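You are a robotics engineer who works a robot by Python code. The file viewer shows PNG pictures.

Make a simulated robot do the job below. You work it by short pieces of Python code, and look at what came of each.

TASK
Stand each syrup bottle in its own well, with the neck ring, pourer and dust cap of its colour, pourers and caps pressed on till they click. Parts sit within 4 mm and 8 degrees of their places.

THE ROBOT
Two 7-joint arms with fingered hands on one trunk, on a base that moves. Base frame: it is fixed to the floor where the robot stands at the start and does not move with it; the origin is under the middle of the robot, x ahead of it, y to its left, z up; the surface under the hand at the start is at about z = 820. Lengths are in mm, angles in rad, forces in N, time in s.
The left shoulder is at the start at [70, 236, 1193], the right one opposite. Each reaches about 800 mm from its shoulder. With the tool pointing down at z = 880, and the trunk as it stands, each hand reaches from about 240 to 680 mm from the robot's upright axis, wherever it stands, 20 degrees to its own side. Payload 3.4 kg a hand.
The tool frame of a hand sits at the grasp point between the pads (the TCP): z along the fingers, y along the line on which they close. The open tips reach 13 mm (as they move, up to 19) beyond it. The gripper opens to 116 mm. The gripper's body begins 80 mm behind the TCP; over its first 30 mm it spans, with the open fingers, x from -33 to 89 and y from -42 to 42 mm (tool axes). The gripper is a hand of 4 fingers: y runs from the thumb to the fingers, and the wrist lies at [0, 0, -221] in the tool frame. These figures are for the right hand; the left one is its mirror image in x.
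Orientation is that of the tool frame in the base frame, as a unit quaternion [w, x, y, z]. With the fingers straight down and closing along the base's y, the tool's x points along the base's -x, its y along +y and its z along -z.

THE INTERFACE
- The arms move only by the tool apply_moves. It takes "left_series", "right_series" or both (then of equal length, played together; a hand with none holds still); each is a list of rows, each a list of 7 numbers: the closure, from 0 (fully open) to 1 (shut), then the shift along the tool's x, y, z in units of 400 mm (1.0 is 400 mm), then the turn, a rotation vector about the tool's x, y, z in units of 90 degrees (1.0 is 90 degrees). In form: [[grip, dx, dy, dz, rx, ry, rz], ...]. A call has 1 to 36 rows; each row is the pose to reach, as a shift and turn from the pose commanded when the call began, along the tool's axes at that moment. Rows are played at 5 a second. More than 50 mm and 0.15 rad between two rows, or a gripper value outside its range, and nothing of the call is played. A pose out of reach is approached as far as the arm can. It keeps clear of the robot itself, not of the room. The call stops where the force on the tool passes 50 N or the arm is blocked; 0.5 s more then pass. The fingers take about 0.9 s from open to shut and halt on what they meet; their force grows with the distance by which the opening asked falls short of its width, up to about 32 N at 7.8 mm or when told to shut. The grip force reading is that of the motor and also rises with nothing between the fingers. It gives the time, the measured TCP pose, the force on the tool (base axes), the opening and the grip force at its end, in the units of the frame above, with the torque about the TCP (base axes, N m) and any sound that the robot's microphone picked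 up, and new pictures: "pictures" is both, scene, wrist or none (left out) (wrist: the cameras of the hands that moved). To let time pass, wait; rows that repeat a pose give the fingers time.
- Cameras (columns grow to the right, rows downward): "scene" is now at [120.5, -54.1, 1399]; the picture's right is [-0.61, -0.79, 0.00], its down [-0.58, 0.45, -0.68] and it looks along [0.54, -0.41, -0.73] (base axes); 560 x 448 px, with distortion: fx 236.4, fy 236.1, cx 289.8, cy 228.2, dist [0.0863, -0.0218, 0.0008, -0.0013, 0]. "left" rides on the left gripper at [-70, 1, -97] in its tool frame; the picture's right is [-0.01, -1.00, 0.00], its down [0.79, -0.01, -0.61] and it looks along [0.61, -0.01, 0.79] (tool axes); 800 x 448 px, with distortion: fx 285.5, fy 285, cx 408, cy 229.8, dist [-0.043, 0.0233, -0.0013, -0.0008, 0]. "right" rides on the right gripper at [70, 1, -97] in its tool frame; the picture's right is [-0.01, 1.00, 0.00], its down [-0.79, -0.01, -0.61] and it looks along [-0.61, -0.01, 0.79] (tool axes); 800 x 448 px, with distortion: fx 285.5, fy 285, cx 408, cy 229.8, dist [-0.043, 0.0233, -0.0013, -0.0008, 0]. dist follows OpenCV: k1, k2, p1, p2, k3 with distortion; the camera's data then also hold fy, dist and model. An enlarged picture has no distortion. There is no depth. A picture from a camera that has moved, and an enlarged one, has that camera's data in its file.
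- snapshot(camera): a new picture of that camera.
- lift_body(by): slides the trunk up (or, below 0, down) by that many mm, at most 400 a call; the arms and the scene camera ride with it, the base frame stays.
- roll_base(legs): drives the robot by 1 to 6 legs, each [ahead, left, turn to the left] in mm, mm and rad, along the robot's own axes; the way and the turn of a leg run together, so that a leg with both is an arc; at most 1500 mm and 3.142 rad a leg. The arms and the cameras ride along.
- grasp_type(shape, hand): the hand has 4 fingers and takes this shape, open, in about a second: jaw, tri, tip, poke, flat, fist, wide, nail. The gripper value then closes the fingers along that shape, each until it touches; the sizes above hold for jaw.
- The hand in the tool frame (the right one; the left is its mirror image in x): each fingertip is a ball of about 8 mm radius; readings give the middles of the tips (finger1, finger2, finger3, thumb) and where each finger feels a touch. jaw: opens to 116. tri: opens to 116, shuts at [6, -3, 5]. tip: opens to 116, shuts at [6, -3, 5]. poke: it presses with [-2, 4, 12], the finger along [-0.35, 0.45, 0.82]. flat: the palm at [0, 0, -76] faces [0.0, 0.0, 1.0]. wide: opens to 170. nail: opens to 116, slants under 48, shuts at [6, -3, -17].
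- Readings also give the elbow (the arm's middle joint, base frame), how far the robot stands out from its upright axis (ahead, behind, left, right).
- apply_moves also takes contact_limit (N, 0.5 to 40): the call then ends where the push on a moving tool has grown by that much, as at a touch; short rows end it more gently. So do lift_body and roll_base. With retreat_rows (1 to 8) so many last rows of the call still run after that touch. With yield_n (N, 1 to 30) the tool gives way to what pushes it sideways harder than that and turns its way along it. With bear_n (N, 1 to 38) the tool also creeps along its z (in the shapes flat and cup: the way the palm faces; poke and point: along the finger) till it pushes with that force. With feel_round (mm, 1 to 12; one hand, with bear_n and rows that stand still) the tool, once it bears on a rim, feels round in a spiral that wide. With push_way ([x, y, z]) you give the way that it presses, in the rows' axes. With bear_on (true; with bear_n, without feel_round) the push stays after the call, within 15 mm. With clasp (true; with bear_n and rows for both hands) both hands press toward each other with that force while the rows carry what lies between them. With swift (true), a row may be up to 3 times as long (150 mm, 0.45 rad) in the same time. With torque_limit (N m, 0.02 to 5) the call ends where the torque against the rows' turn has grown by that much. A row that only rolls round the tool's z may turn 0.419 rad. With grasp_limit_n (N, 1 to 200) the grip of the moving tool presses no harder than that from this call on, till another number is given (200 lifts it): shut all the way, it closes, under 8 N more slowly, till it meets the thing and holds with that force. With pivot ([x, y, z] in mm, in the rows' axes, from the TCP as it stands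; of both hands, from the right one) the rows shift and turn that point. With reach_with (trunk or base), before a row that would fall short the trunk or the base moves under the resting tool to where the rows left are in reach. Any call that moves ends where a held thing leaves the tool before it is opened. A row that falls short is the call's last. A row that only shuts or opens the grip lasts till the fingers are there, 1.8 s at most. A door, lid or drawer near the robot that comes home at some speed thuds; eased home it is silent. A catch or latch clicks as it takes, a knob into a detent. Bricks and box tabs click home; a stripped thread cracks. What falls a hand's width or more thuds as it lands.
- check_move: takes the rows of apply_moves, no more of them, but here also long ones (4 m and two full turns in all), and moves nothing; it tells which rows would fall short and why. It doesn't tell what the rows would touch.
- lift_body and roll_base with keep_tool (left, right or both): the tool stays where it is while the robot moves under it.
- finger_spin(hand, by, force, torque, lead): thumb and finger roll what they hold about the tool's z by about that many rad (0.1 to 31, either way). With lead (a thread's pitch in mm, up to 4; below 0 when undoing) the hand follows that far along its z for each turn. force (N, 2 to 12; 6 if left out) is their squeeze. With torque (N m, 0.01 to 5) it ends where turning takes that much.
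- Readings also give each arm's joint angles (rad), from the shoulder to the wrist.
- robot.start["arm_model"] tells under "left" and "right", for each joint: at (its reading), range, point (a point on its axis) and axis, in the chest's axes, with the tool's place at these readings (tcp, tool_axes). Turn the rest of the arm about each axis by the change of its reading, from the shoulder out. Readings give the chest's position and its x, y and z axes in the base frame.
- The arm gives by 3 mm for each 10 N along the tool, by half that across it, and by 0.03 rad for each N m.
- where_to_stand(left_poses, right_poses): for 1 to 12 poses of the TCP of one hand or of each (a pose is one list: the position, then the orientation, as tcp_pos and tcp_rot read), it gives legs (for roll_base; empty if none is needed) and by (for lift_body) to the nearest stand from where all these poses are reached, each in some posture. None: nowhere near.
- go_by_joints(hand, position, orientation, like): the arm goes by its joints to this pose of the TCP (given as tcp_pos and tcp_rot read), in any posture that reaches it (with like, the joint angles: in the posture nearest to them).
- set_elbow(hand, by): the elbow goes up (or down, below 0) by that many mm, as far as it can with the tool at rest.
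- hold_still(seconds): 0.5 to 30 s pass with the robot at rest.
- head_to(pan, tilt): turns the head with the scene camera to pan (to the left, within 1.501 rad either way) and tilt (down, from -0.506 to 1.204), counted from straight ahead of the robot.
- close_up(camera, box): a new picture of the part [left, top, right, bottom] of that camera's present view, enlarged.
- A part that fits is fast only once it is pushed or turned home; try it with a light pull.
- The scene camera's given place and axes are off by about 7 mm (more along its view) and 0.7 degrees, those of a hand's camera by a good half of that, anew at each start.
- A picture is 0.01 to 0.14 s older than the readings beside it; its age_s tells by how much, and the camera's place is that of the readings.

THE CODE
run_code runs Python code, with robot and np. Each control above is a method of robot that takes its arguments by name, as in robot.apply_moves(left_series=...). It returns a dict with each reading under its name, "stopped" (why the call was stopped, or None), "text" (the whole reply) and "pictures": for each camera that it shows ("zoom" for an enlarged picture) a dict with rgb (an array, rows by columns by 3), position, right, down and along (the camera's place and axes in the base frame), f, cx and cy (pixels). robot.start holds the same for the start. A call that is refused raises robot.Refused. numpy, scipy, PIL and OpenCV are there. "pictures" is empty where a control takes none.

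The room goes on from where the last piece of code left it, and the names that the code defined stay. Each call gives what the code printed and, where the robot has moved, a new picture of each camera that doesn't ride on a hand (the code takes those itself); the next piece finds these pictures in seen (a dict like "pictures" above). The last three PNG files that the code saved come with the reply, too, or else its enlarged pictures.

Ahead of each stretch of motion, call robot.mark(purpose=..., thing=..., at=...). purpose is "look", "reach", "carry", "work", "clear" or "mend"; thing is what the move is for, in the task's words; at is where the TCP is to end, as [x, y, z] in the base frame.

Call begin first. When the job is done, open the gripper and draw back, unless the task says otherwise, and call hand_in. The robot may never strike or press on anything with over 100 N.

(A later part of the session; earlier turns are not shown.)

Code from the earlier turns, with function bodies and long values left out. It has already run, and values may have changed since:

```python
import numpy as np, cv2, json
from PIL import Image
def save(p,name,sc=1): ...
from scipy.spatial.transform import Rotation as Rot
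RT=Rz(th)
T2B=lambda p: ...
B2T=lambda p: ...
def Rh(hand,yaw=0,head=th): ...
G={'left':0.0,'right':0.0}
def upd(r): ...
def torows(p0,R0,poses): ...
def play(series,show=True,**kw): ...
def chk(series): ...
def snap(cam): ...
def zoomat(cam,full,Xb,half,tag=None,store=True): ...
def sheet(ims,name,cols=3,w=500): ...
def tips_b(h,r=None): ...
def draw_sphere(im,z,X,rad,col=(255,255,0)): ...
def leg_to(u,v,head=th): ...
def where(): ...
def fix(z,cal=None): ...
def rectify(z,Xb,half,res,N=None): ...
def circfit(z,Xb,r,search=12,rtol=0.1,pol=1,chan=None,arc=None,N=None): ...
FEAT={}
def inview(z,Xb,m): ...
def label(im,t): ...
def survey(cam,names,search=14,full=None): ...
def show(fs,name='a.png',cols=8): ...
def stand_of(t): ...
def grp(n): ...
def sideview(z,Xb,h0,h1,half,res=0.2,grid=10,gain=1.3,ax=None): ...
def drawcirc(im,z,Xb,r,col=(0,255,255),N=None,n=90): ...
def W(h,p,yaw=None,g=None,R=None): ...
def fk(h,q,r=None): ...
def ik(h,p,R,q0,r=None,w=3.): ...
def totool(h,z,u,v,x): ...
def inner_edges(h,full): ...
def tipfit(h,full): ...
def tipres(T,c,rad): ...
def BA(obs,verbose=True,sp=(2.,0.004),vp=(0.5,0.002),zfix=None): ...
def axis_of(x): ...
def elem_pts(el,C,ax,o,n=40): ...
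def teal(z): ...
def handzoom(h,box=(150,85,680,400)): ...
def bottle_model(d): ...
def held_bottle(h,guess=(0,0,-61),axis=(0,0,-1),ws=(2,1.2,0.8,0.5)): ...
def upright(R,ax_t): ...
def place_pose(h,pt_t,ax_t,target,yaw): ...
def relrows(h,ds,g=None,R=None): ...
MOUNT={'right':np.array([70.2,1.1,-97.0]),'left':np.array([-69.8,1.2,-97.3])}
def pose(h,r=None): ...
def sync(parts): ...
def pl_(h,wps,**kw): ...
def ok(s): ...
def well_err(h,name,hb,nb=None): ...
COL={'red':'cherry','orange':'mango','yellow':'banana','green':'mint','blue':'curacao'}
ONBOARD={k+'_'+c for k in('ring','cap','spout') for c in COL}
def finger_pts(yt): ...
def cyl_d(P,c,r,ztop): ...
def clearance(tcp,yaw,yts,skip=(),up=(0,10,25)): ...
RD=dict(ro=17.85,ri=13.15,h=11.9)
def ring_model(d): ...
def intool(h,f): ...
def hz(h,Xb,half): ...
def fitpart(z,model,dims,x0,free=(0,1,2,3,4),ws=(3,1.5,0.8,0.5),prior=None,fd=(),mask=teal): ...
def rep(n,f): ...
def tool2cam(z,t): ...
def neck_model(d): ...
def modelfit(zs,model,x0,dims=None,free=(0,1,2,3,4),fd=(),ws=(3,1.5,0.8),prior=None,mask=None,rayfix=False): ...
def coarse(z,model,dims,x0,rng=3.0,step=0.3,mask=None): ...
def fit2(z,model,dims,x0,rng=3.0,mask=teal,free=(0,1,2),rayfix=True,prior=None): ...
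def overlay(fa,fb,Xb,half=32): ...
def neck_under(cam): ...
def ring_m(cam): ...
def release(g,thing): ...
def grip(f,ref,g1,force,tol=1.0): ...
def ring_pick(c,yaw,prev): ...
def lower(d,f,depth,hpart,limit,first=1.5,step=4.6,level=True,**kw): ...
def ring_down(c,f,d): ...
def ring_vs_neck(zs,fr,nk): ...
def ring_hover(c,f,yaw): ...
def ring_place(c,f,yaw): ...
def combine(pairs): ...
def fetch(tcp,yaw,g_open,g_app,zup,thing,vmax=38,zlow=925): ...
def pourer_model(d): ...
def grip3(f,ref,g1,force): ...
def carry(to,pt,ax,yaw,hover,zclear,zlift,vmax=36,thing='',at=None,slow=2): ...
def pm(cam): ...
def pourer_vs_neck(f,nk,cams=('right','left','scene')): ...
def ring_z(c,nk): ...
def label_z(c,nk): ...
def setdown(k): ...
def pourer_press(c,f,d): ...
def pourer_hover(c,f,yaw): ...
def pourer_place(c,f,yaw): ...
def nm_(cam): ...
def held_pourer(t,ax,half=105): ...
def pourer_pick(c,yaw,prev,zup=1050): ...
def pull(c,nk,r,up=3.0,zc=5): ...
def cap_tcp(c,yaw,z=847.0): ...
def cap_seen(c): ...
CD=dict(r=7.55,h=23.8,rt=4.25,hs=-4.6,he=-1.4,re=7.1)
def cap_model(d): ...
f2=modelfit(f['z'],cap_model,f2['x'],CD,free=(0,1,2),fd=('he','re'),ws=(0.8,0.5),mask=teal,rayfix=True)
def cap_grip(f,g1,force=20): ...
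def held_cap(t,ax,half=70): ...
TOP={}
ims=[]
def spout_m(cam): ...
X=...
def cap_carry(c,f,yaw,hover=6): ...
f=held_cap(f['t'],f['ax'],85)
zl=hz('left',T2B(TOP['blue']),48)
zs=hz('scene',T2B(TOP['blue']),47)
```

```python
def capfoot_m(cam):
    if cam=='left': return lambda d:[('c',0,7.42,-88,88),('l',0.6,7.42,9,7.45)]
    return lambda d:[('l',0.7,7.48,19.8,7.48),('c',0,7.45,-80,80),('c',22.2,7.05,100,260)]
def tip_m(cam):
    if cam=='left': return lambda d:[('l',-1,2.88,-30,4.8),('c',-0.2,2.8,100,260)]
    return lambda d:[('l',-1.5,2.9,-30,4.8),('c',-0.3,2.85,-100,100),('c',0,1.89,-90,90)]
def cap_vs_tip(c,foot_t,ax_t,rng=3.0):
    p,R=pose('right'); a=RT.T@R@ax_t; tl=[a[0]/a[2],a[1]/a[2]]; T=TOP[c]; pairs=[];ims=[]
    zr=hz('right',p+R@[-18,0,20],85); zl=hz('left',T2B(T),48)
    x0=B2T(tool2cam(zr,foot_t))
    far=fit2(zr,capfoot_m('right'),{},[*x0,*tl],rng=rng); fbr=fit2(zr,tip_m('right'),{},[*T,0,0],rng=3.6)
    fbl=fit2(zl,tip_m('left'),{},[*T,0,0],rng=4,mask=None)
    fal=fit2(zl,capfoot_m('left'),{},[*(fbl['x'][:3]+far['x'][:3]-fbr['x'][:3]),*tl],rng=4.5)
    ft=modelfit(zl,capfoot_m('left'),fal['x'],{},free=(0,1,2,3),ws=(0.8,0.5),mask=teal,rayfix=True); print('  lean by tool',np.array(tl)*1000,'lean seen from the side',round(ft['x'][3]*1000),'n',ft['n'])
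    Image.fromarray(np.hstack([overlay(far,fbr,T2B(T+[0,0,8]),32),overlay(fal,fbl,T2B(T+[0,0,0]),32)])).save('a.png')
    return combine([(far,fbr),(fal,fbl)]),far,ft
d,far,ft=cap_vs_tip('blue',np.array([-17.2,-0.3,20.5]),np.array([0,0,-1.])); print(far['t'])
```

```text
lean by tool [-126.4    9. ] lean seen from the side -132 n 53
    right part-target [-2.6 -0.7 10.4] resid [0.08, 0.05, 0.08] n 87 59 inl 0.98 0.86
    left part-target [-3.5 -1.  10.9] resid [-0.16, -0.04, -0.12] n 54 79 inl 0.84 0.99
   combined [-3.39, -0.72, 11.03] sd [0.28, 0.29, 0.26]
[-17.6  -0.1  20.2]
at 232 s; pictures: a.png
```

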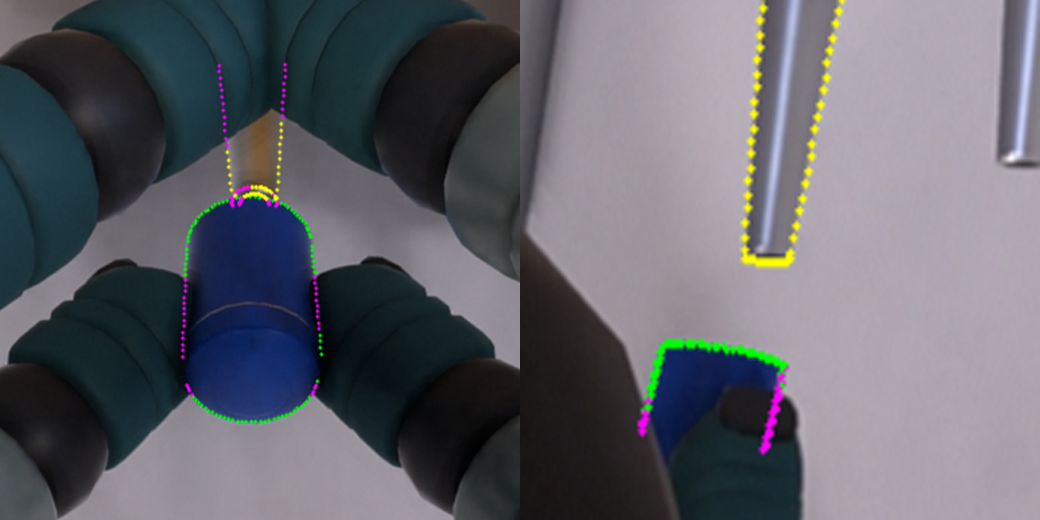

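```python
foot_t=far['t'].copy(); AX=np.array([0,0,-1.]); p,R=pose('right'); Rn=upright(R,AX); rv=Rot.from_matrix(Rn@R.T).as_rotvec(); X0=p+R@foot_t; ps=[]
for s_ in (0.35,0.75,1):
    Rk=Rot.from_rotvec(rv*s_).as_matrix()@R; ps.append((X0+T2B([-d[0],-d[1],4-d[2]])*s_-Rk@foot_t,Rk,1.0))
r=play({'right_series':torows(p,R,ps)})
d,far,ft=cap_vs_tip('blue',foot_t,AX); print(far['t'])
```

```text
t 233.0 stopped: None {}
  right T [ 723.1 -500.4 1052. ] z-axis [0.004, -0.005, -1.0] F [ 0.9  0.5 -0.2] gap 0.4 gf 20.0 q [1.635, 0.972, -1.421, 1.662, -1.522, 1.768, 2.269]
  lean by tool [-3.6  5.2] lean seen from the side -7 n 64
    right part-target [ 2.1 -1.4  3.2] resid [0.49, 0.32, 0.38] n 82 42 inl 0.98 0.86
    left part-target [ 0.2 -2.1  3.8] resid [-0.5, -0.12, -0.3] n 64 80 inl 0.93 1.00
   combined [0.63, -1.74, 4.17] sd [0.27, 0.35, 0.27]
[-17.6  -0.2  20.2]
at 233 s; pictures: scene, a.png
```

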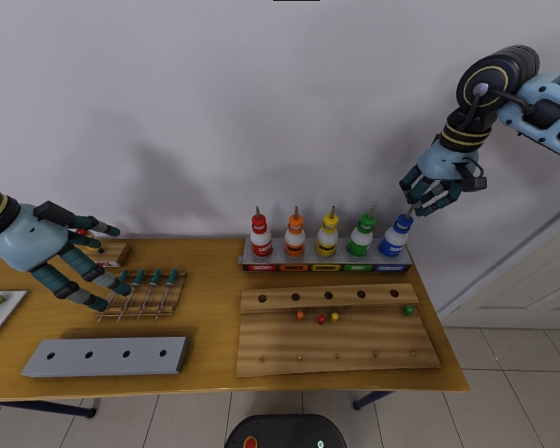

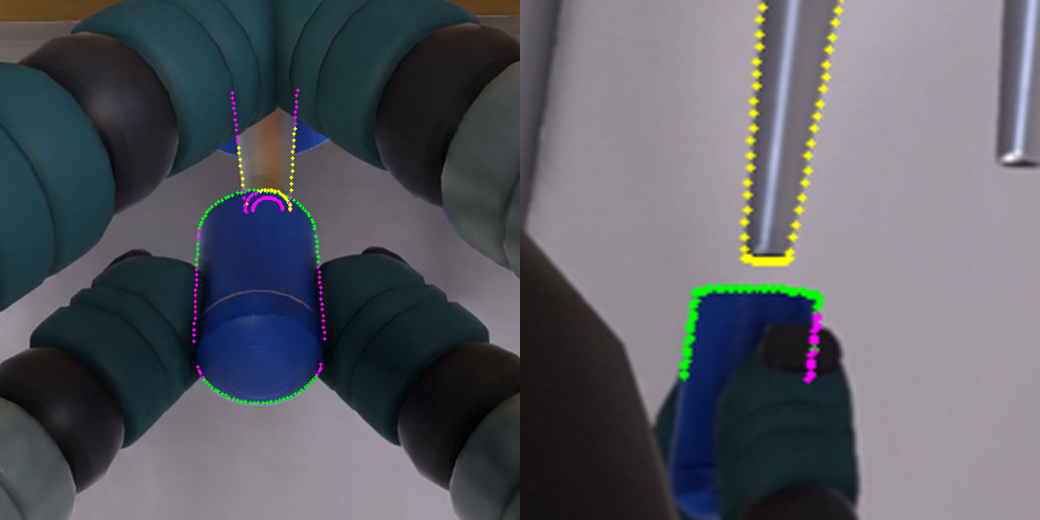

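```python
def tip_m(cam):
    if cam=='left': return lambda d:[('l',-1,2.88,-30,4.8),('c',-0.2,2.8,100,260)]
    return lambda d:[('l',-2,2.93,-30,4.8)]
d=np.array([0.05,-1.45,3.9]); zt0=pose('right')[0][2]
robot.mark(purpose='work',thing='blue dust cap',at=T2B(TOP['blue']+[-18,0,0]).tolist())
r=play({'right_series':relrows('right',[[-d[0],-d[1],-k] for k in (1,3,6,10,14,18,21,24,27)])},contact_limit=3); print(r.get('right_touch')); print('went down',zt0-pose('right')[0][2])
zl=hz('left',T2B(TOP['blue']-[0,0,10]),48)
Image.fromarray(sideview(zl,T2B(TOP['blue']),-50,25,30,res=0.1,grid=5)[0]).save('b.png')
p,R=pose('right'); save(hz('right',p+R@[-18,0,20],85),'a.png')
```

```text
t 235.4 stopped: stopped in row 9 (right hand): the force on the tool changed by as much as was asked; the commanded pose now lies on the row's line, as far along as the tool got {}
  right T [ 723.2 -499.2 1029.5] z-axis [0.006, -0.005, -1.0] F [0.  0.1 1.3] gap 0.5 gf 19.7 q [1.595, 0.977, -1.433, 1.681, -1.548, 1.723, 2.276]
[None, [-17.7, 6.4, 4.2], [-18.6, -6.7, 3.8], None]
went down 22.151084879762266
at 235 s; pictures: scene, b.png, a.png
```

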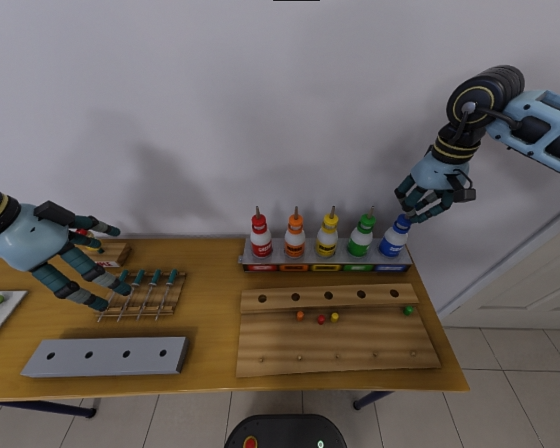

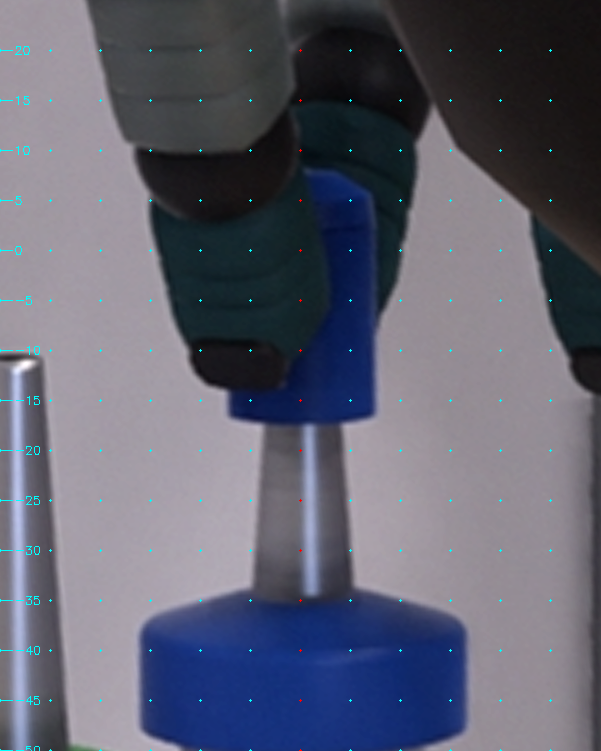

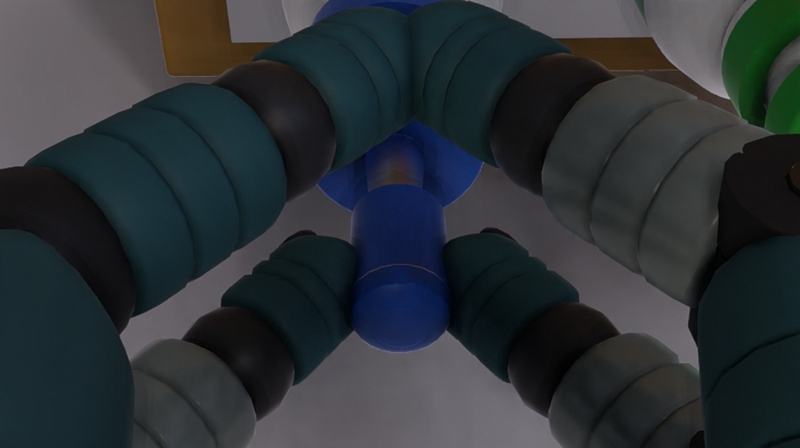

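```python
r=play({'right_series':relrows('right',[[0,0,-k] for k in (1.5,3,4.5,6,7.5,9)])},contact_limit=14); print(r.get('right_touch'))
zl=hz('left',T2B(TOP['blue']-[0,0,10]),48)
Image.fromarray(sideview(zl,T2B(TOP['blue']),-50,25,30,res=0.1,grid=5)[0]).save('b.png')
p,R=pose('right'); save(hz('right',p+R@[-18,0,20],85),'a.png')
```

```text
t 237.0 stopped: None {'heard': 'snap'}
  right T [ 722.6 -498.2 1027.6] z-axis [0.014, -0.006, -1.0] F [ 0.9 -0.7 12.1] gap 0.9 gf 20.5 q [1.587, 0.981, -1.435, 1.682, -1.559, 1.709, 2.274]
[None, [-17.2, 6.8, 4.2], [-19.0, -6.7, 4.1], None]
at 237 s; pictures: scene, b.png, a.png
```

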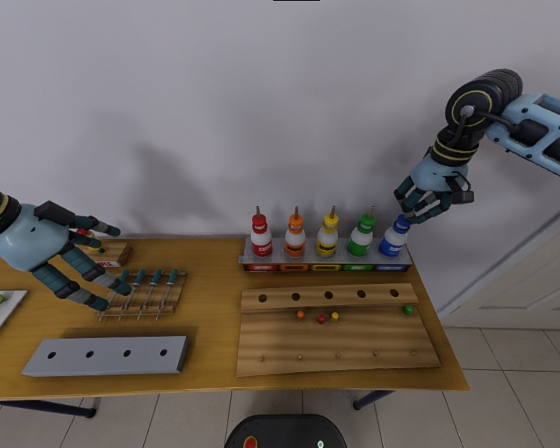

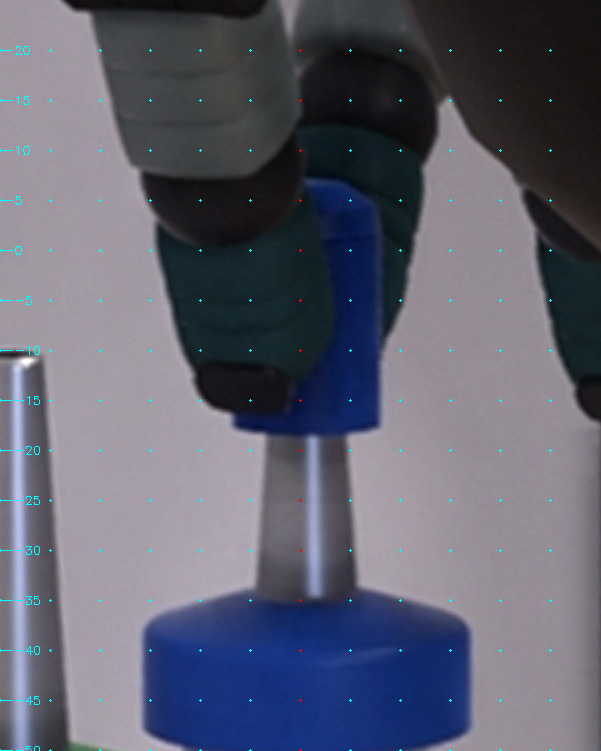

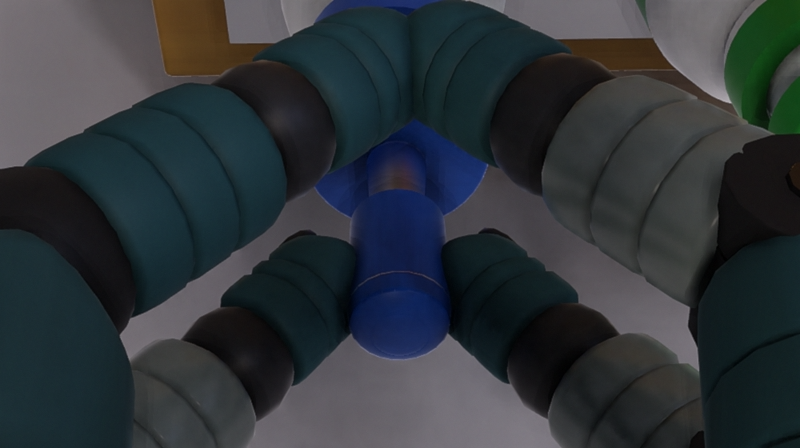

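```python
def pull_cap(c,r,up=3.0):
    nk=FEAT['neck_'+COL[c]][0]; X=T2B([nk[0],nk[1],nk[2]+12]); z0=hz('left',X,52); F=max(r['right_force'][2],0); k=F*0.6+up
    r=play({'right_series':relrows('right',[[0,0,k*s] for s in (0.35,0.7,1,1)])}); z1=hz('left',X,52)
    m=lambda d:[('c',0,RD['ro'],-85,85),('c',-RD['h'],RD['ro'],-85,85),('l',-1,RD['ro'],-11,RD['ro']),('c',12.1,16.3,-80,80),('l',13,16.3,20,16.3)]
    ref='mint' if COL[c]!='mint' else 'banana'
    if COL[c] in('cherry','banana'): ref='mango'
    if COL[c]=='mango': ref='banana'
    nr=FEAT['neck_'+ref][0]; out=[]
    for z,e in((z0,0),(z1,up*0.7)):
        out.append(fit2(z,m,{},[nk[0],nk[1],nk[2]-12+e,0,0],rng=4.5)['x'][2]-fit2(z,m,{},[nr[0],nr[1],nr[2]-12,0,0],rng=4.5)['x'][2])
    print('bottle rose by %.1f mm against its neighbour'%(out[1]-out[0]))
    Image.fromarray(np.hstack([sideview(z,T2B(nk),-40,65,45,res=0.15,grid=5)[0] for z in(z0,z1)])).save('b.png'); return out[1]-out[0]
rise=pull_cap('blue',r)
```

```text
t 238.2 stopped: None {}
  right T [ 722.7 -498.6 1031.7] z-axis [0.004, -0.007, -1.0] F [-0.3  0.3  0.6] gap 0.8 gf 19.5 q [1.595, 0.976, -1.429, 1.677, -1.548, 1.728, 2.274]
bottle rose by 2.2 mm against its neighbour
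at 238 s; pictures: scene, b.png
```

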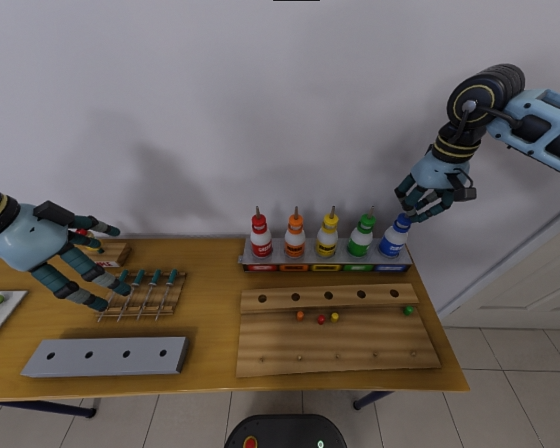

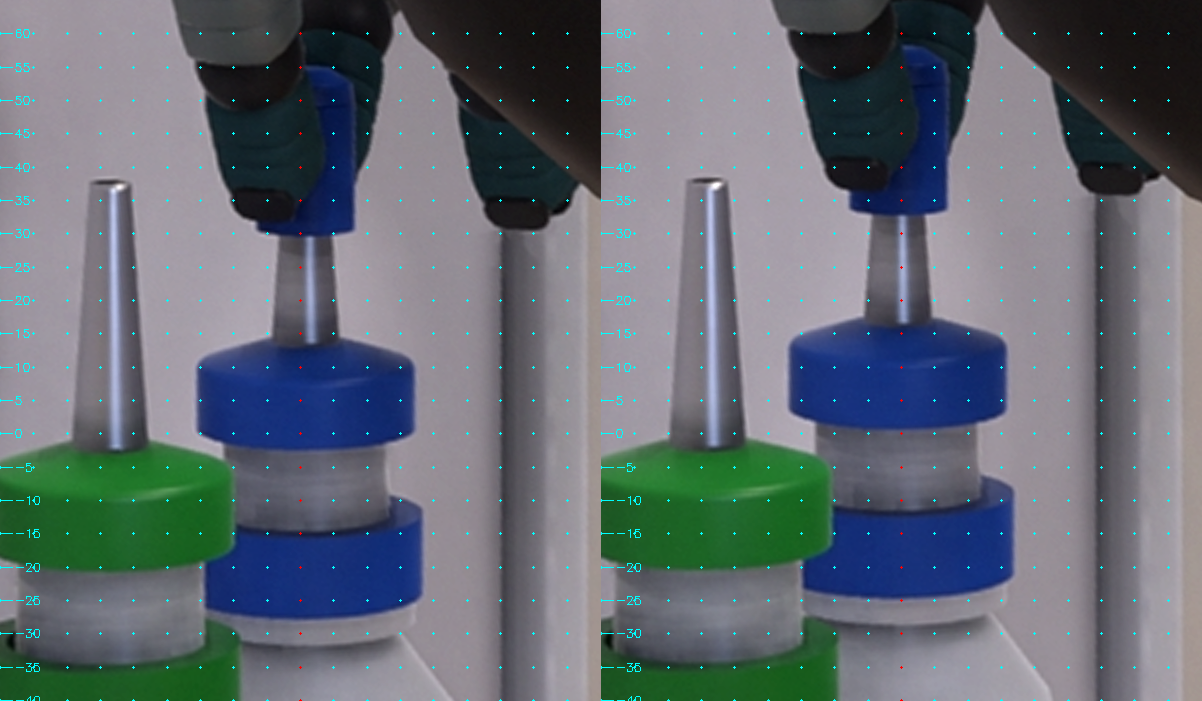

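```python
def cap_pick(c,yaw,prev,g_app=0.775,z=847.0,tol=3.5):
    release(0.72,prev); t=cap_tcp(c,yaw,z)
    r=fetch(t+[0,0,22],yaw,0.72,g_app,1062,c+' dust cap',zlow=925)
    if r is None or r['stopped']: return None
    print(r['right_fingertips'])
    p=FEAT['cap_'+c][0]; zz=hz('right',T2B(p-[0,0,10]),62)
    # take the cap's height from the tool's mean reading, not from one noisy camera reading
    zc=850.6+(fix(zz)['position'][2]-(pose('right')[0]+pose('right')[1]@(fix(zz)['position']*0+MOUNT['right']))[2])-(fix(zz)['position'][2]-zz['position'][2])
    f=fit2(zz,cap_model,CD,[p[0],p[1],zc,0,0],rng=3.6,rayfix=True); x=f['x'][:3]; x=x+f['rdir']*(zc-x[2])/f['rdir'][2]; f['x'][:3]=x; f['t'],f['ax']=intool('right',f); rep('cap',f)
    Image.fromarray(f['ims'][0]).save('a.png'); return f
def cap_close(f,g1,force=20,z=847.0):
    ref=np.array([-17.4,-0.3,-3.5+(z-847)]); e=f['t']-ref
    rows=[[g1,e[0]/400,e[1]/400,e[2]*s/400,0,0,0] for s in (0.15,0.5,0.85,1,1)]+[[1,*(e/400).tolist(),0,0,0]]
    r=play({'right_series':rows},grasp_limit_n=force); G['right']=1.0; print('  tips',r['right_fingertips'],'touch',r.get('right_touch'))
    p,R=pose('right'); zr=hz('right',p+R@[-18,0,14],70); a=RT.T@R@AX
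    far=fit2(zr,capfoot_m('right'),{},[*B2T(tool2cam(zr,ref+[0,0,23.8])),a[0]/a[2],a[1]/a[2]],rng=3); rep('held foot',far); Image.fromarray(far['ims'][0]).save('b.png'); return far
setdown(3.3)
f=cap_pick('green',np.radians(2.3),'blue dust cap')
if f is not None and f['inl']>0.75 and np.linalg.norm(f['t'][:2]-[-17.4,-0.3])<3.5: far=cap_close(f,0.775)
```

```text
t 238.8 stopped: None {}
  right T [ 723.8 -498.4 1029.5] z-axis [0.004, -0.007, -1.0] F [0.  0.1 0. ] gap 0.8 gf 19.8 q [1.592, 0.976, -1.431, 1.677, -1.55, 1.723, 2.276]
t 239.8 stopped: None {}
  right T [ 723.7 -498.4 1029.6] z-axis [0.004, -0.007, -1.0] F [-0.5  0.6 -0.2] gap 32.7 gf 0.1 q [1.592, 0.976, -1.431, 1.677, -1.552, 1.723, 2.276]
t 242.8 stopped: None {}
  right T [ 568.5 -511.   867.3] z-axis [-0.003, 0.003, -1.0] F [0.3 0.1 0.3] gap 25.3 gf 0.0 q [1.215, 1.407, -1.588, 2.272, -1.857, 1.328, 2.424]
[[19.1, 20.9, 4.3], [-18.9, 20.8, 4.1], [-18.6, -21.2, 5.0], [19.1, -21.1, 5.9]]
cap T [ 586.4 -510.3  851. ] tilt mrad [0. 0.] | tool [-17.8  -0.1  17.1] ax [2.9 2.4] inl 0.98 med 0.074
t 245.7 stopped: None {}
  right T [ 568.3 -510.5  848. ] z-axis [-0.001, 0.004, -1.0] F [ 0.2 -0.3  0.8] gap 2.5 gf 20.0 q [1.175, 1.377, -1.613, 2.239, -1.904, 1.285, 2.435]
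  tips [[19.5, 5.2, 3.6], [-19.3, 12.1, 3.9], [-19.1, -10.7, 4.4], [18.5, -3.9, 2.7]] touch [None, [-18.9, 7.8, 3.8], [-19.4, -6.0, 3.8], None]
held foot T [ 587.2 -507.7  827.5] tilt mrad [ 1.2 -3.8] | tool [-17.9   0.5  19.9] ax [ 0.2 -2.8] inl 0.99 med 0.033
at 246 s; pictures: scene, a.png, b.png
```

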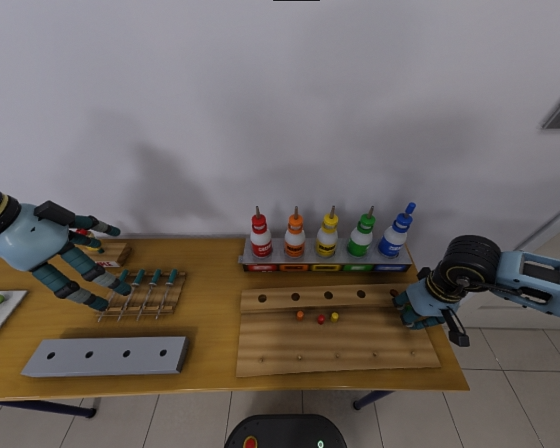

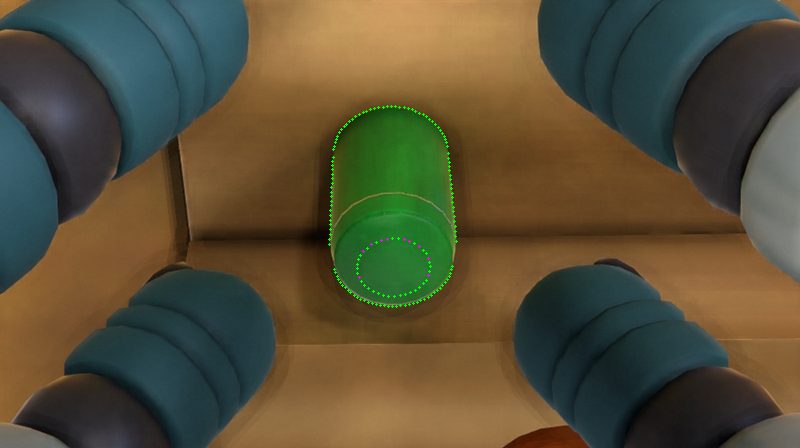

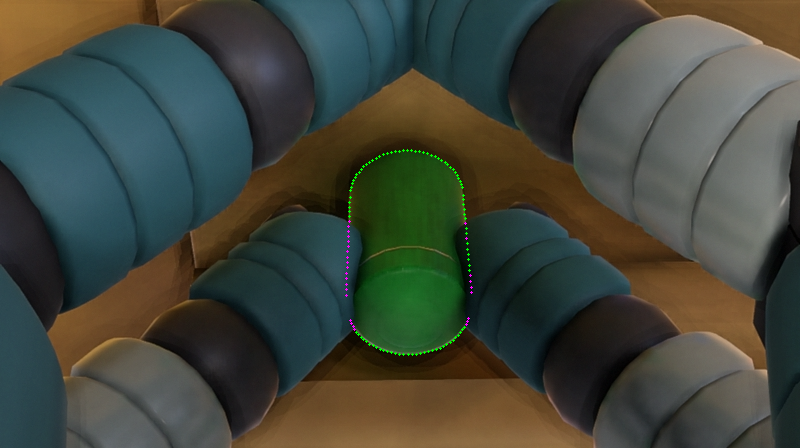

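```python
def cap_hover(c,far,yaw,hover=5.5):
    r=carry(TOP[c]-[1,0,0],far['t'],AX,yaw,hover,1068,888,thing=c+' dust cap',at=TOP[c]+[-18,0,0]); ONBOARD.discard('cap_'+c)
    if r is None or r['stopped']: return None
    print('  touch',r.get('right_touch')); return cap_vs_tip(c,far['t'],AX)
def cap_press(c,d):
    robot.mark(purpose='work',thing=c+' dust cap',at=T2B(TOP[c]+[-18,0,0]).tolist())
    z=d[2]; ks=[1,z-1.5,z+2,z+6.5,z+11,z+15.5]+[z+18+k for k in(1,3,5,7,8.5)]
    r=play({'right_series':relrows('right',[[-d[0],-d[1],-k] for k in ks])},contact_limit=14.5); print(r.get('right_touch'))
    zl=hz('left',T2B(TOP[c]-[0,0,10]),48); Image.fromarray(sideview(zl,T2B(TOP[c]),-50,25,30,res=0.12,grid=5)[0]).save('c.png'); return r
d,far,ft=cap_hover('green',far,0.04)
```

```text
t 248.9 stopped: None {}
  right T [ 721.9 -415.2 1052.9] z-axis [-0.003, 0.003, -1.0] F [-0.8 -0.5 -0.4] gap 2.5 gf 19.7 q [1.637, 0.773, -1.408, 1.658, -1.501, 1.773, 2.419]
  touch [None, [-19.2, 6.6, 4.1], [-18.3, -6.7, 3.6], None]
  lean by tool [ 3.1 -3.2] lean seen from the side 13 n 66
    right part-target [-1.3  0.6  4.9] resid [-0.66, -0.03, -0.51] n 77 25 inl 0.94 1.00
    left part-target [-0.4  0.9  5. ] resid [0.02, 0.01, 0.01] n 66 80 inl 0.90 1.00
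   combined [-0.29, 0.6, 4.95] sd [0.34, 0.3, 0.27]
at 249 s; pictures: scene, a.png
```

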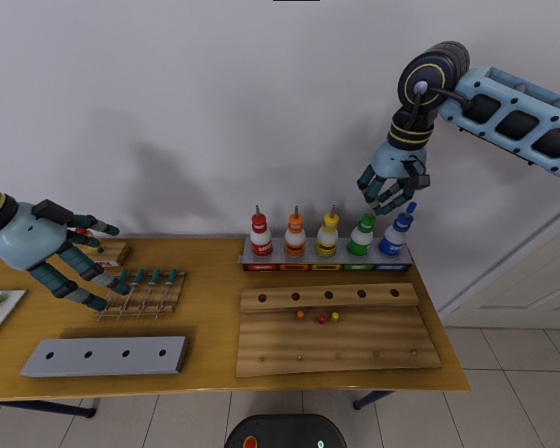

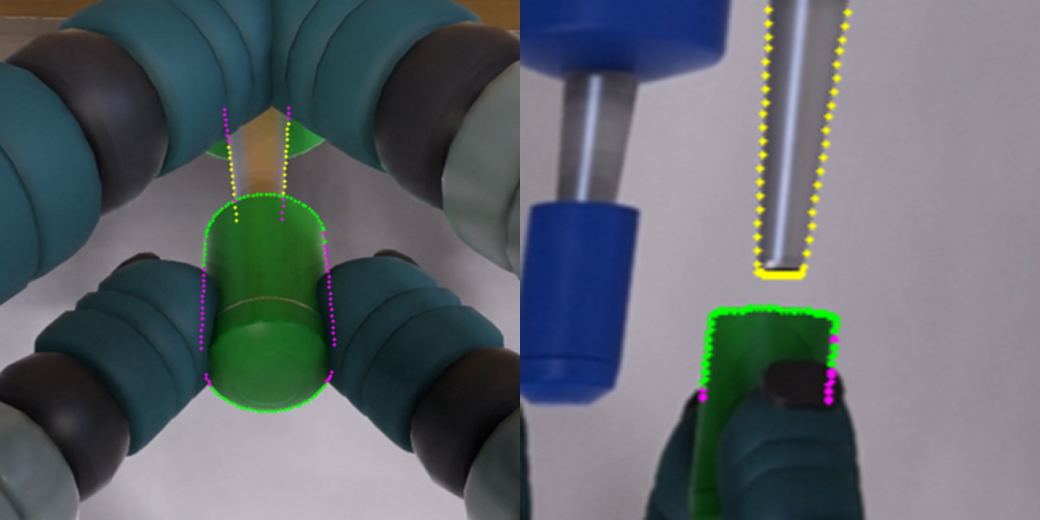

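```python
r=cap_press('green',d)
if 'snap' in str(r.get('heard')): rise=pull_cap('green',r)
```

```text
t 251.4 stopped: None {'heard': 'snap'}
  right T [ 723.7 -415.8 1029.2] z-axis [0.008, 0.002, -1.0] F [-0.1 -0.2 12.3] gap 2.7 gf 20.2 q [1.592, 0.785, -1.428, 1.677, -1.543, 1.717, 2.417]
[None, [-19.4, 7.5, 3.1], [-19.1, -6.7, 3.5], None]
t 252.6 stopped: None {}
  right T [ 723.9 -417.3 1033.6] z-axis [-0.001, 0.004, -1.0] F [0.7 0.8 0.5] gap 2.7 gf 19.4 q [1.599, 0.784, -1.422, 1.669, -1.532, 1.735, 2.414]
bottle rose by 2.3 mm against its neighbour
at 253 s; pictures: scene, c.png, b.png
```

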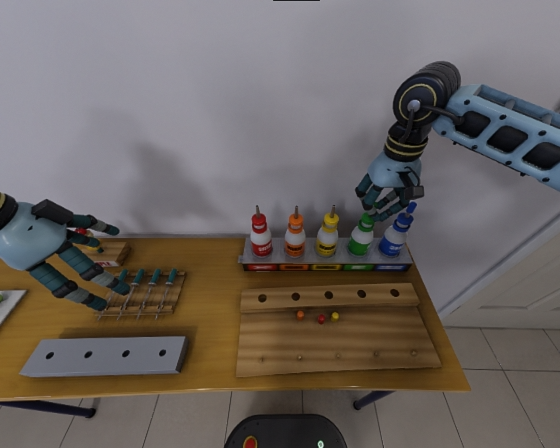

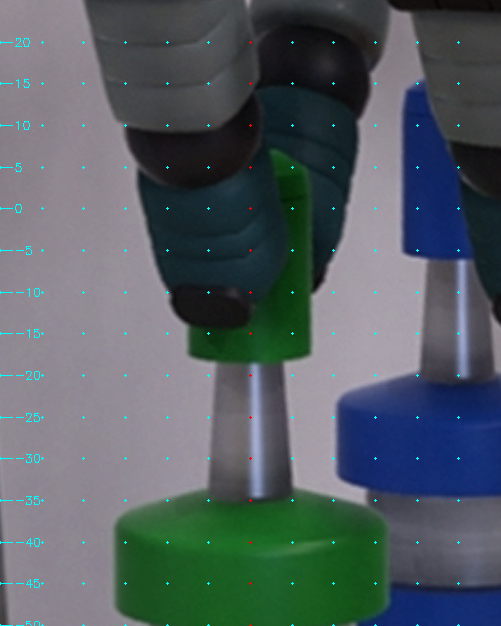

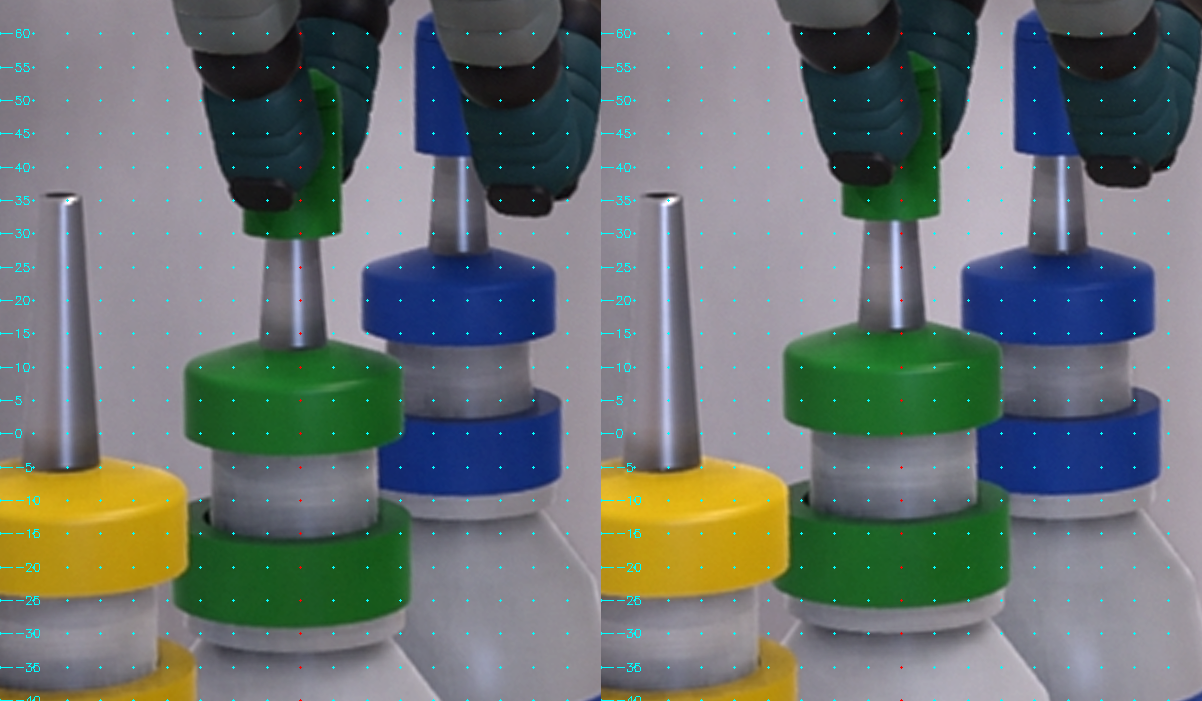

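```python
setdown(3.1)
f=cap_pick('red',np.radians(47),'green dust cap',g_app=0.80,z=848.0)
p=FEAT['cap_yellow'][0]; zy=hz('right',T2B(p-[0,0,10]),75); fy=fit2(zy,cap_model,CD,[p[0],p[1],f['x'][2],0,0],rng=3.6); x=fy['x'][:3]; x=x+fy['rdir']*(f['x'][2]-x[2])/fy['rdir'][2]
print('yellow-red',x-f['x'][:3],FEAT['cap_yellow'][0]-FEAT['cap_red'][0],fy['inl'])
p_,R_=pose('right'); yaw_now=np.arctan2(*(RT.T@R_@[-1,0,0])[[1,0]]); print('yaw',np.degrees(yaw_now))
for y_ in (19,20,21): print(y_,clearance(cap_tcp('red',yaw_now,848)-[np.cos(yaw_now),np.sin(yaw_now),0],yaw_now,(y_,),skip=('cap_red',)),clearance(cap_tcp('red',yaw_now,848)-[np.cos(yaw_now),np.sin(yaw_now),0],yaw_now,(y_,),skip=('cap_red','bar')))
save(snap('right'),'b.png',1.5)
```

```text
t 253.3 stopped: None {}
  right T [ 724.2 -415.6 1031. ] z-axis [-0.001, 0.004, -1.0] F [-0.2 -0.4 -1.2] gap 2.7 gf 20.2 q [1.595, 0.785, -1.424, 1.672, -1.534, 1.731, 2.416]
t 254.2 stopped: None {}
  right T [ 724.1 -415.8 1031.1] z-axis [-0.001, 0.004, -1.0] F [-0.3 -0.4 -0.2] gap 33.3 gf 0.1 q [1.595, 0.785, -1.424, 1.672, -1.534, 1.731, 2.414]
t 257.5 stopped: None {}
  right T [ 553.4 -316.2  870.1] z-axis [-0.0, -0.003, -1.0] F [-0.1  0.1  1.1] gap 22.1 gf 0.0 q [1.309, 0.717, -1.696, 2.22, -1.913, 1.459, 2.285]
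[[18.7, 20.3, 5.0], [-19.3, 20.0, 4.6], [-18.8, -20.6, 4.8], [18.5, -19.7, 5.3]]
cap T [ 565.3 -305.   849.5] tilt mrad [0. 0.] | tool [-16.5   0.4  18.1] ax [ 1.6 -2. ] inl 0.98 med 0.073
yellow-red [  4.2 -31.4   0. ] [  5.1 -31.5   0. ] 0.813953488372093
yaw 46.67120041303067
19 (1.706891262303614, 'bar') (2.530532866809173, 'cap_yellow')
20 (1.2002059187044303, 'bar') (2.47856095761926, 'cap_yellow')
21 (0.7090681737308504, 'bar') (2.47227189199403, 'cap_yellow')
at 257 s; pictures: scene, a.png, b.png
```

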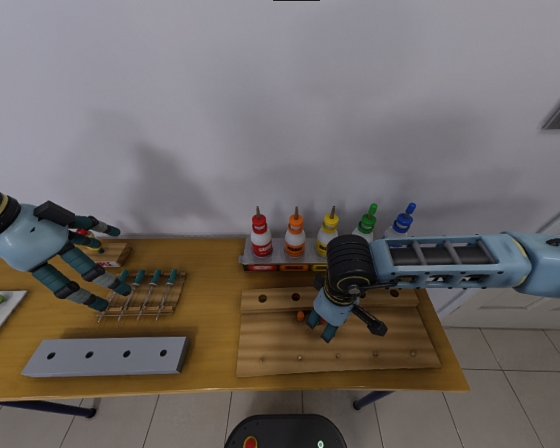

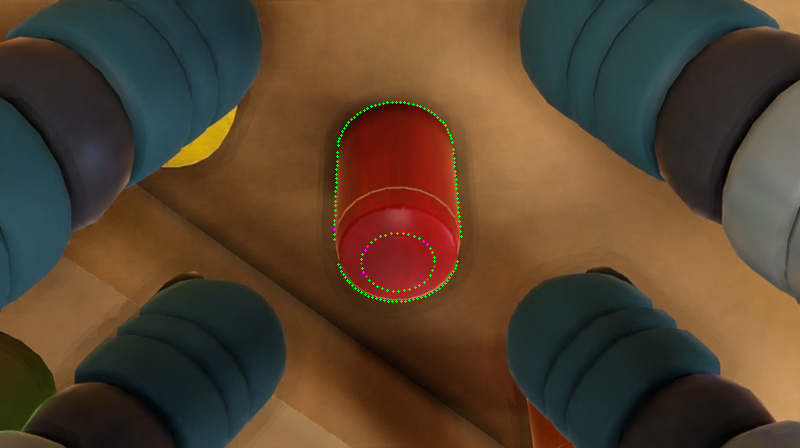

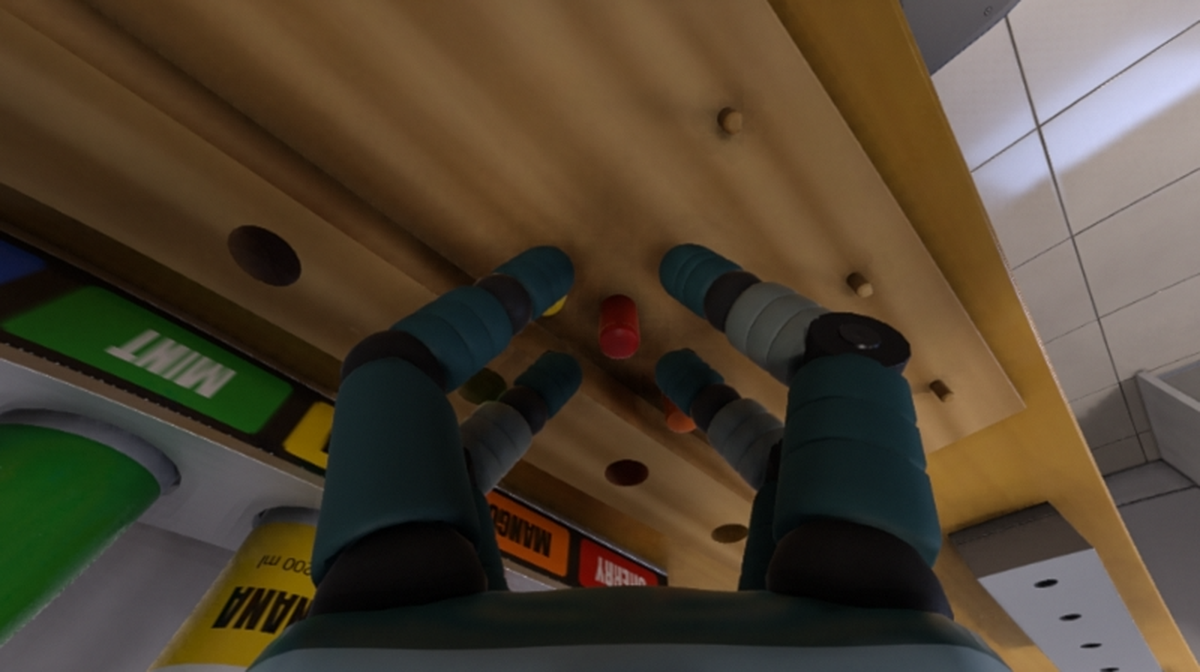

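```python
f['t']=f['t']+[0,0.5,0]
far=cap_close(f,0.80,z=848.0)
save(hz('right',pose('right')[0],150),'a.png',1.3)
```

```text
t 260.1 stopped: None {}
  right T [ 552.8 -316.6  848.3] z-axis [-0.0, -0.003, -1.0] F [ 0.1  0.2 -0.5] gap 3.3 gf 19.7 q [1.271, 0.709, -1.728, 2.194, -1.969, 1.426, 2.285]
  tips [[18.4, 5.9, 3.5], [-18.4, 11.6, 3.9], [-19.3, -12.1, 4.6], [18.8, -5.1, 2.2]] touch [None, [-17.7, 7.3, 3.3], [-19.0, -7.8, 4.3], None]
held foot T [ 565.6 -303.8  827.7] tilt mrad [0.2 2.8] | tool [-18.6  -0.6  20.4] ax [-0.9 -1.6] inl 0.97 med 0.076
at 260 s; pictures: scene, b.png, a.png
```

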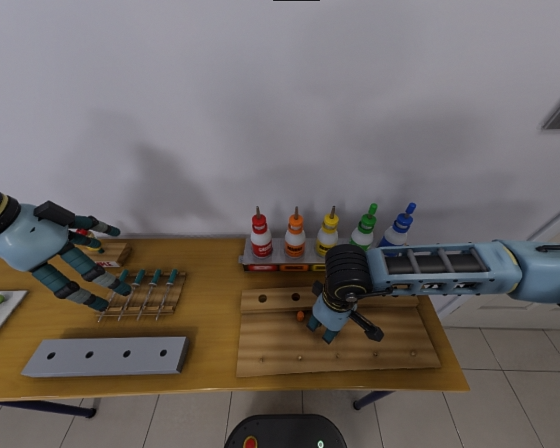

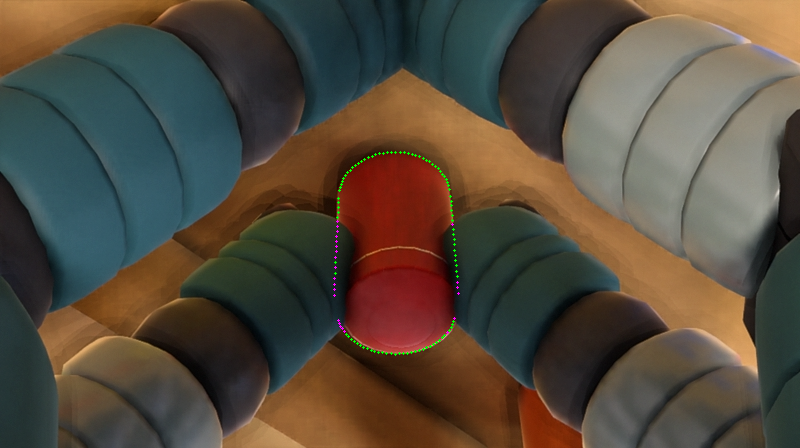

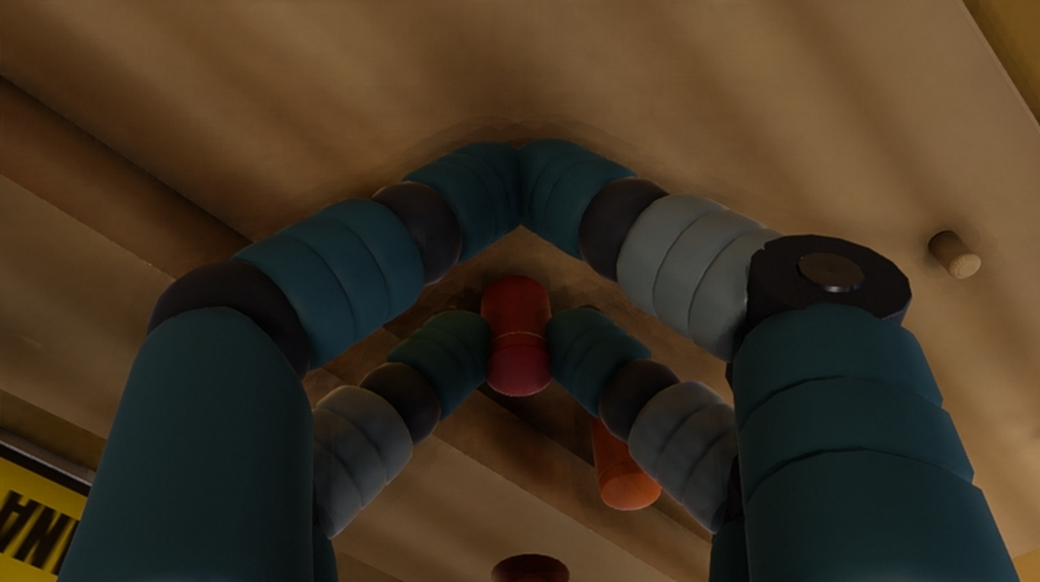

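```python
d,far,ft=cap_hover('red',far,0.3); print(far['t'])
save(hz('scene',T2B([570,-300,840]),47),'b.png')
```

```text
t 263.6 stopped: None {}
  right T [ 720.5 -164.  1056.5] z-axis [0.0, 0.0, -1.0] F [ 0.3 -0.5 -0.4] gap 3.3 gf 19.6 q [1.674, -0.021, -1.428, 1.112, -1.543, 1.74, 2.409]
  touch [None, [-17.6, 7.0, 3.9], [-19.8, -7.0, 3.8], None]
  lean by tool [0. 0.] lean seen from the side 4 n 71
    right part-target [0.2 2.  7.6] resid [0.38, 0.11, 0.3] n 75 21 inl 0.89 0.91
    left part-target [0.  2.  6.9] resid [-0.01, -0.0, -0.01] n 71 80 inl 0.97 1.00
   combined [0.1, 1.96, 6.87] sd [0.27, 0.22, 0.25]
[-18.8  -0.6  20.3]
at 264 s; pictures: scene, a.png, b.png
```

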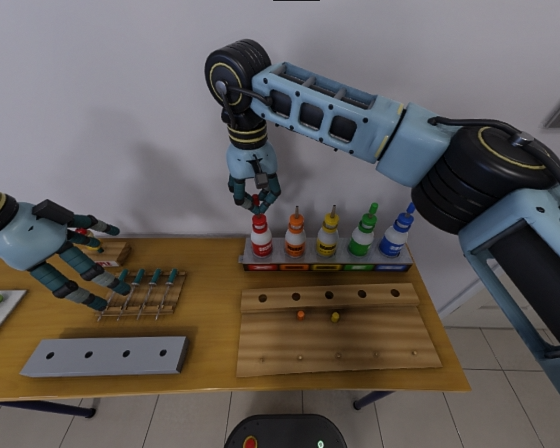

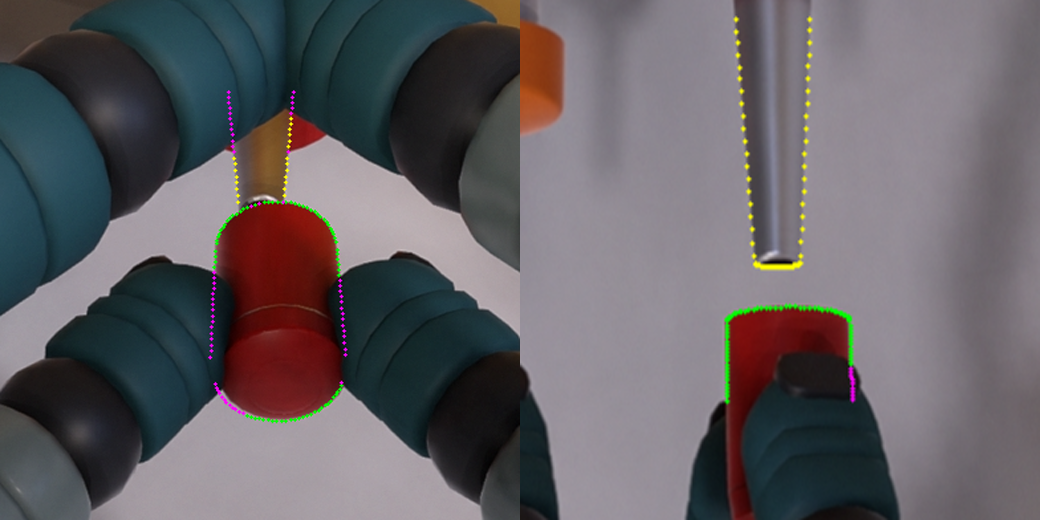

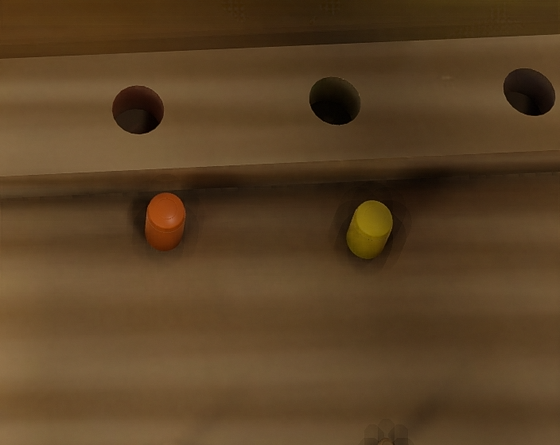

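```python
r=cap_press('red',d)
if 'snap' in str(r.get('heard')): rise=pull_cap('red',r)
out=[]
for y in np.radians([5,8,10,12,14,16,18,20]):
    t=cap_tcp('orange',y,848); q,e=ik('right',T2B(t),Rh('right',y),np.array([1.29,0.55,-1.72,2.1,-1.93,1.42,2.9])); cl=clearance(t-[np.cos(y),np.sin(y),0],y,(20,17,13,8),skip=('cap_orange',))
    out.append((int(round(np.degrees(y))),round(cl[0],1),float(round(q[6],2)),np.round(q[:3],2).tolist()))
print(out)
```

```text
t 266.5 stopped: stopped in row 11 (right hand): the force on the tool changed by as much as was asked; the commanded pose now lies on the row's line, as far along as the tool got {'heard': 'snap'}
  right T [ 723.2 -164.3 1029.4] z-axis [0.011, 0.005, -1.0] F [-0.6  0.1  5.1] gap 3.4 gf 19.8 q [1.628, 0.009, -1.456, 1.162, -1.571, 1.688, 2.423]
[None, [-18.2, 7.1, 4.3], [-18.8, -7.9, 2.9], None]
t 267.6 stopped: None {}
  right T [ 721.2 -165.3 1033.4] z-axis [-0.002, -0.001, -1.0] F [ 0.3 -0.1 -0.1] gap 3.1 gf 19.7 q [1.637, -0.002, -1.452, 1.148, -1.56, 1.707, 2.421]
bottle rose by 3.2 mm against its neighbour
[(5, 7.3, 2.99, [1.01, 0.49, -1.46]), (8, 6.0, 2.99, [1.15, 0.5, -1.6]), (10, 5.2, 2.99, [1.27, 0.5, -1.7]), (12, 4.3, 2.96, [1.28, 0.5, -1.72]), (14, 3.5, 2.93, [1.29, 0.5, -1.72]), (16, 2.6, 2.89, [1.29, 0.5, -1.73]), (18, 1.8, 2.86, [1.29, 0.5, -1.73]), (20, 1.0, 2.82, [1.3, 0.5, -1.73])]
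at 268 s; pictures: scene, c.png, b.png
```

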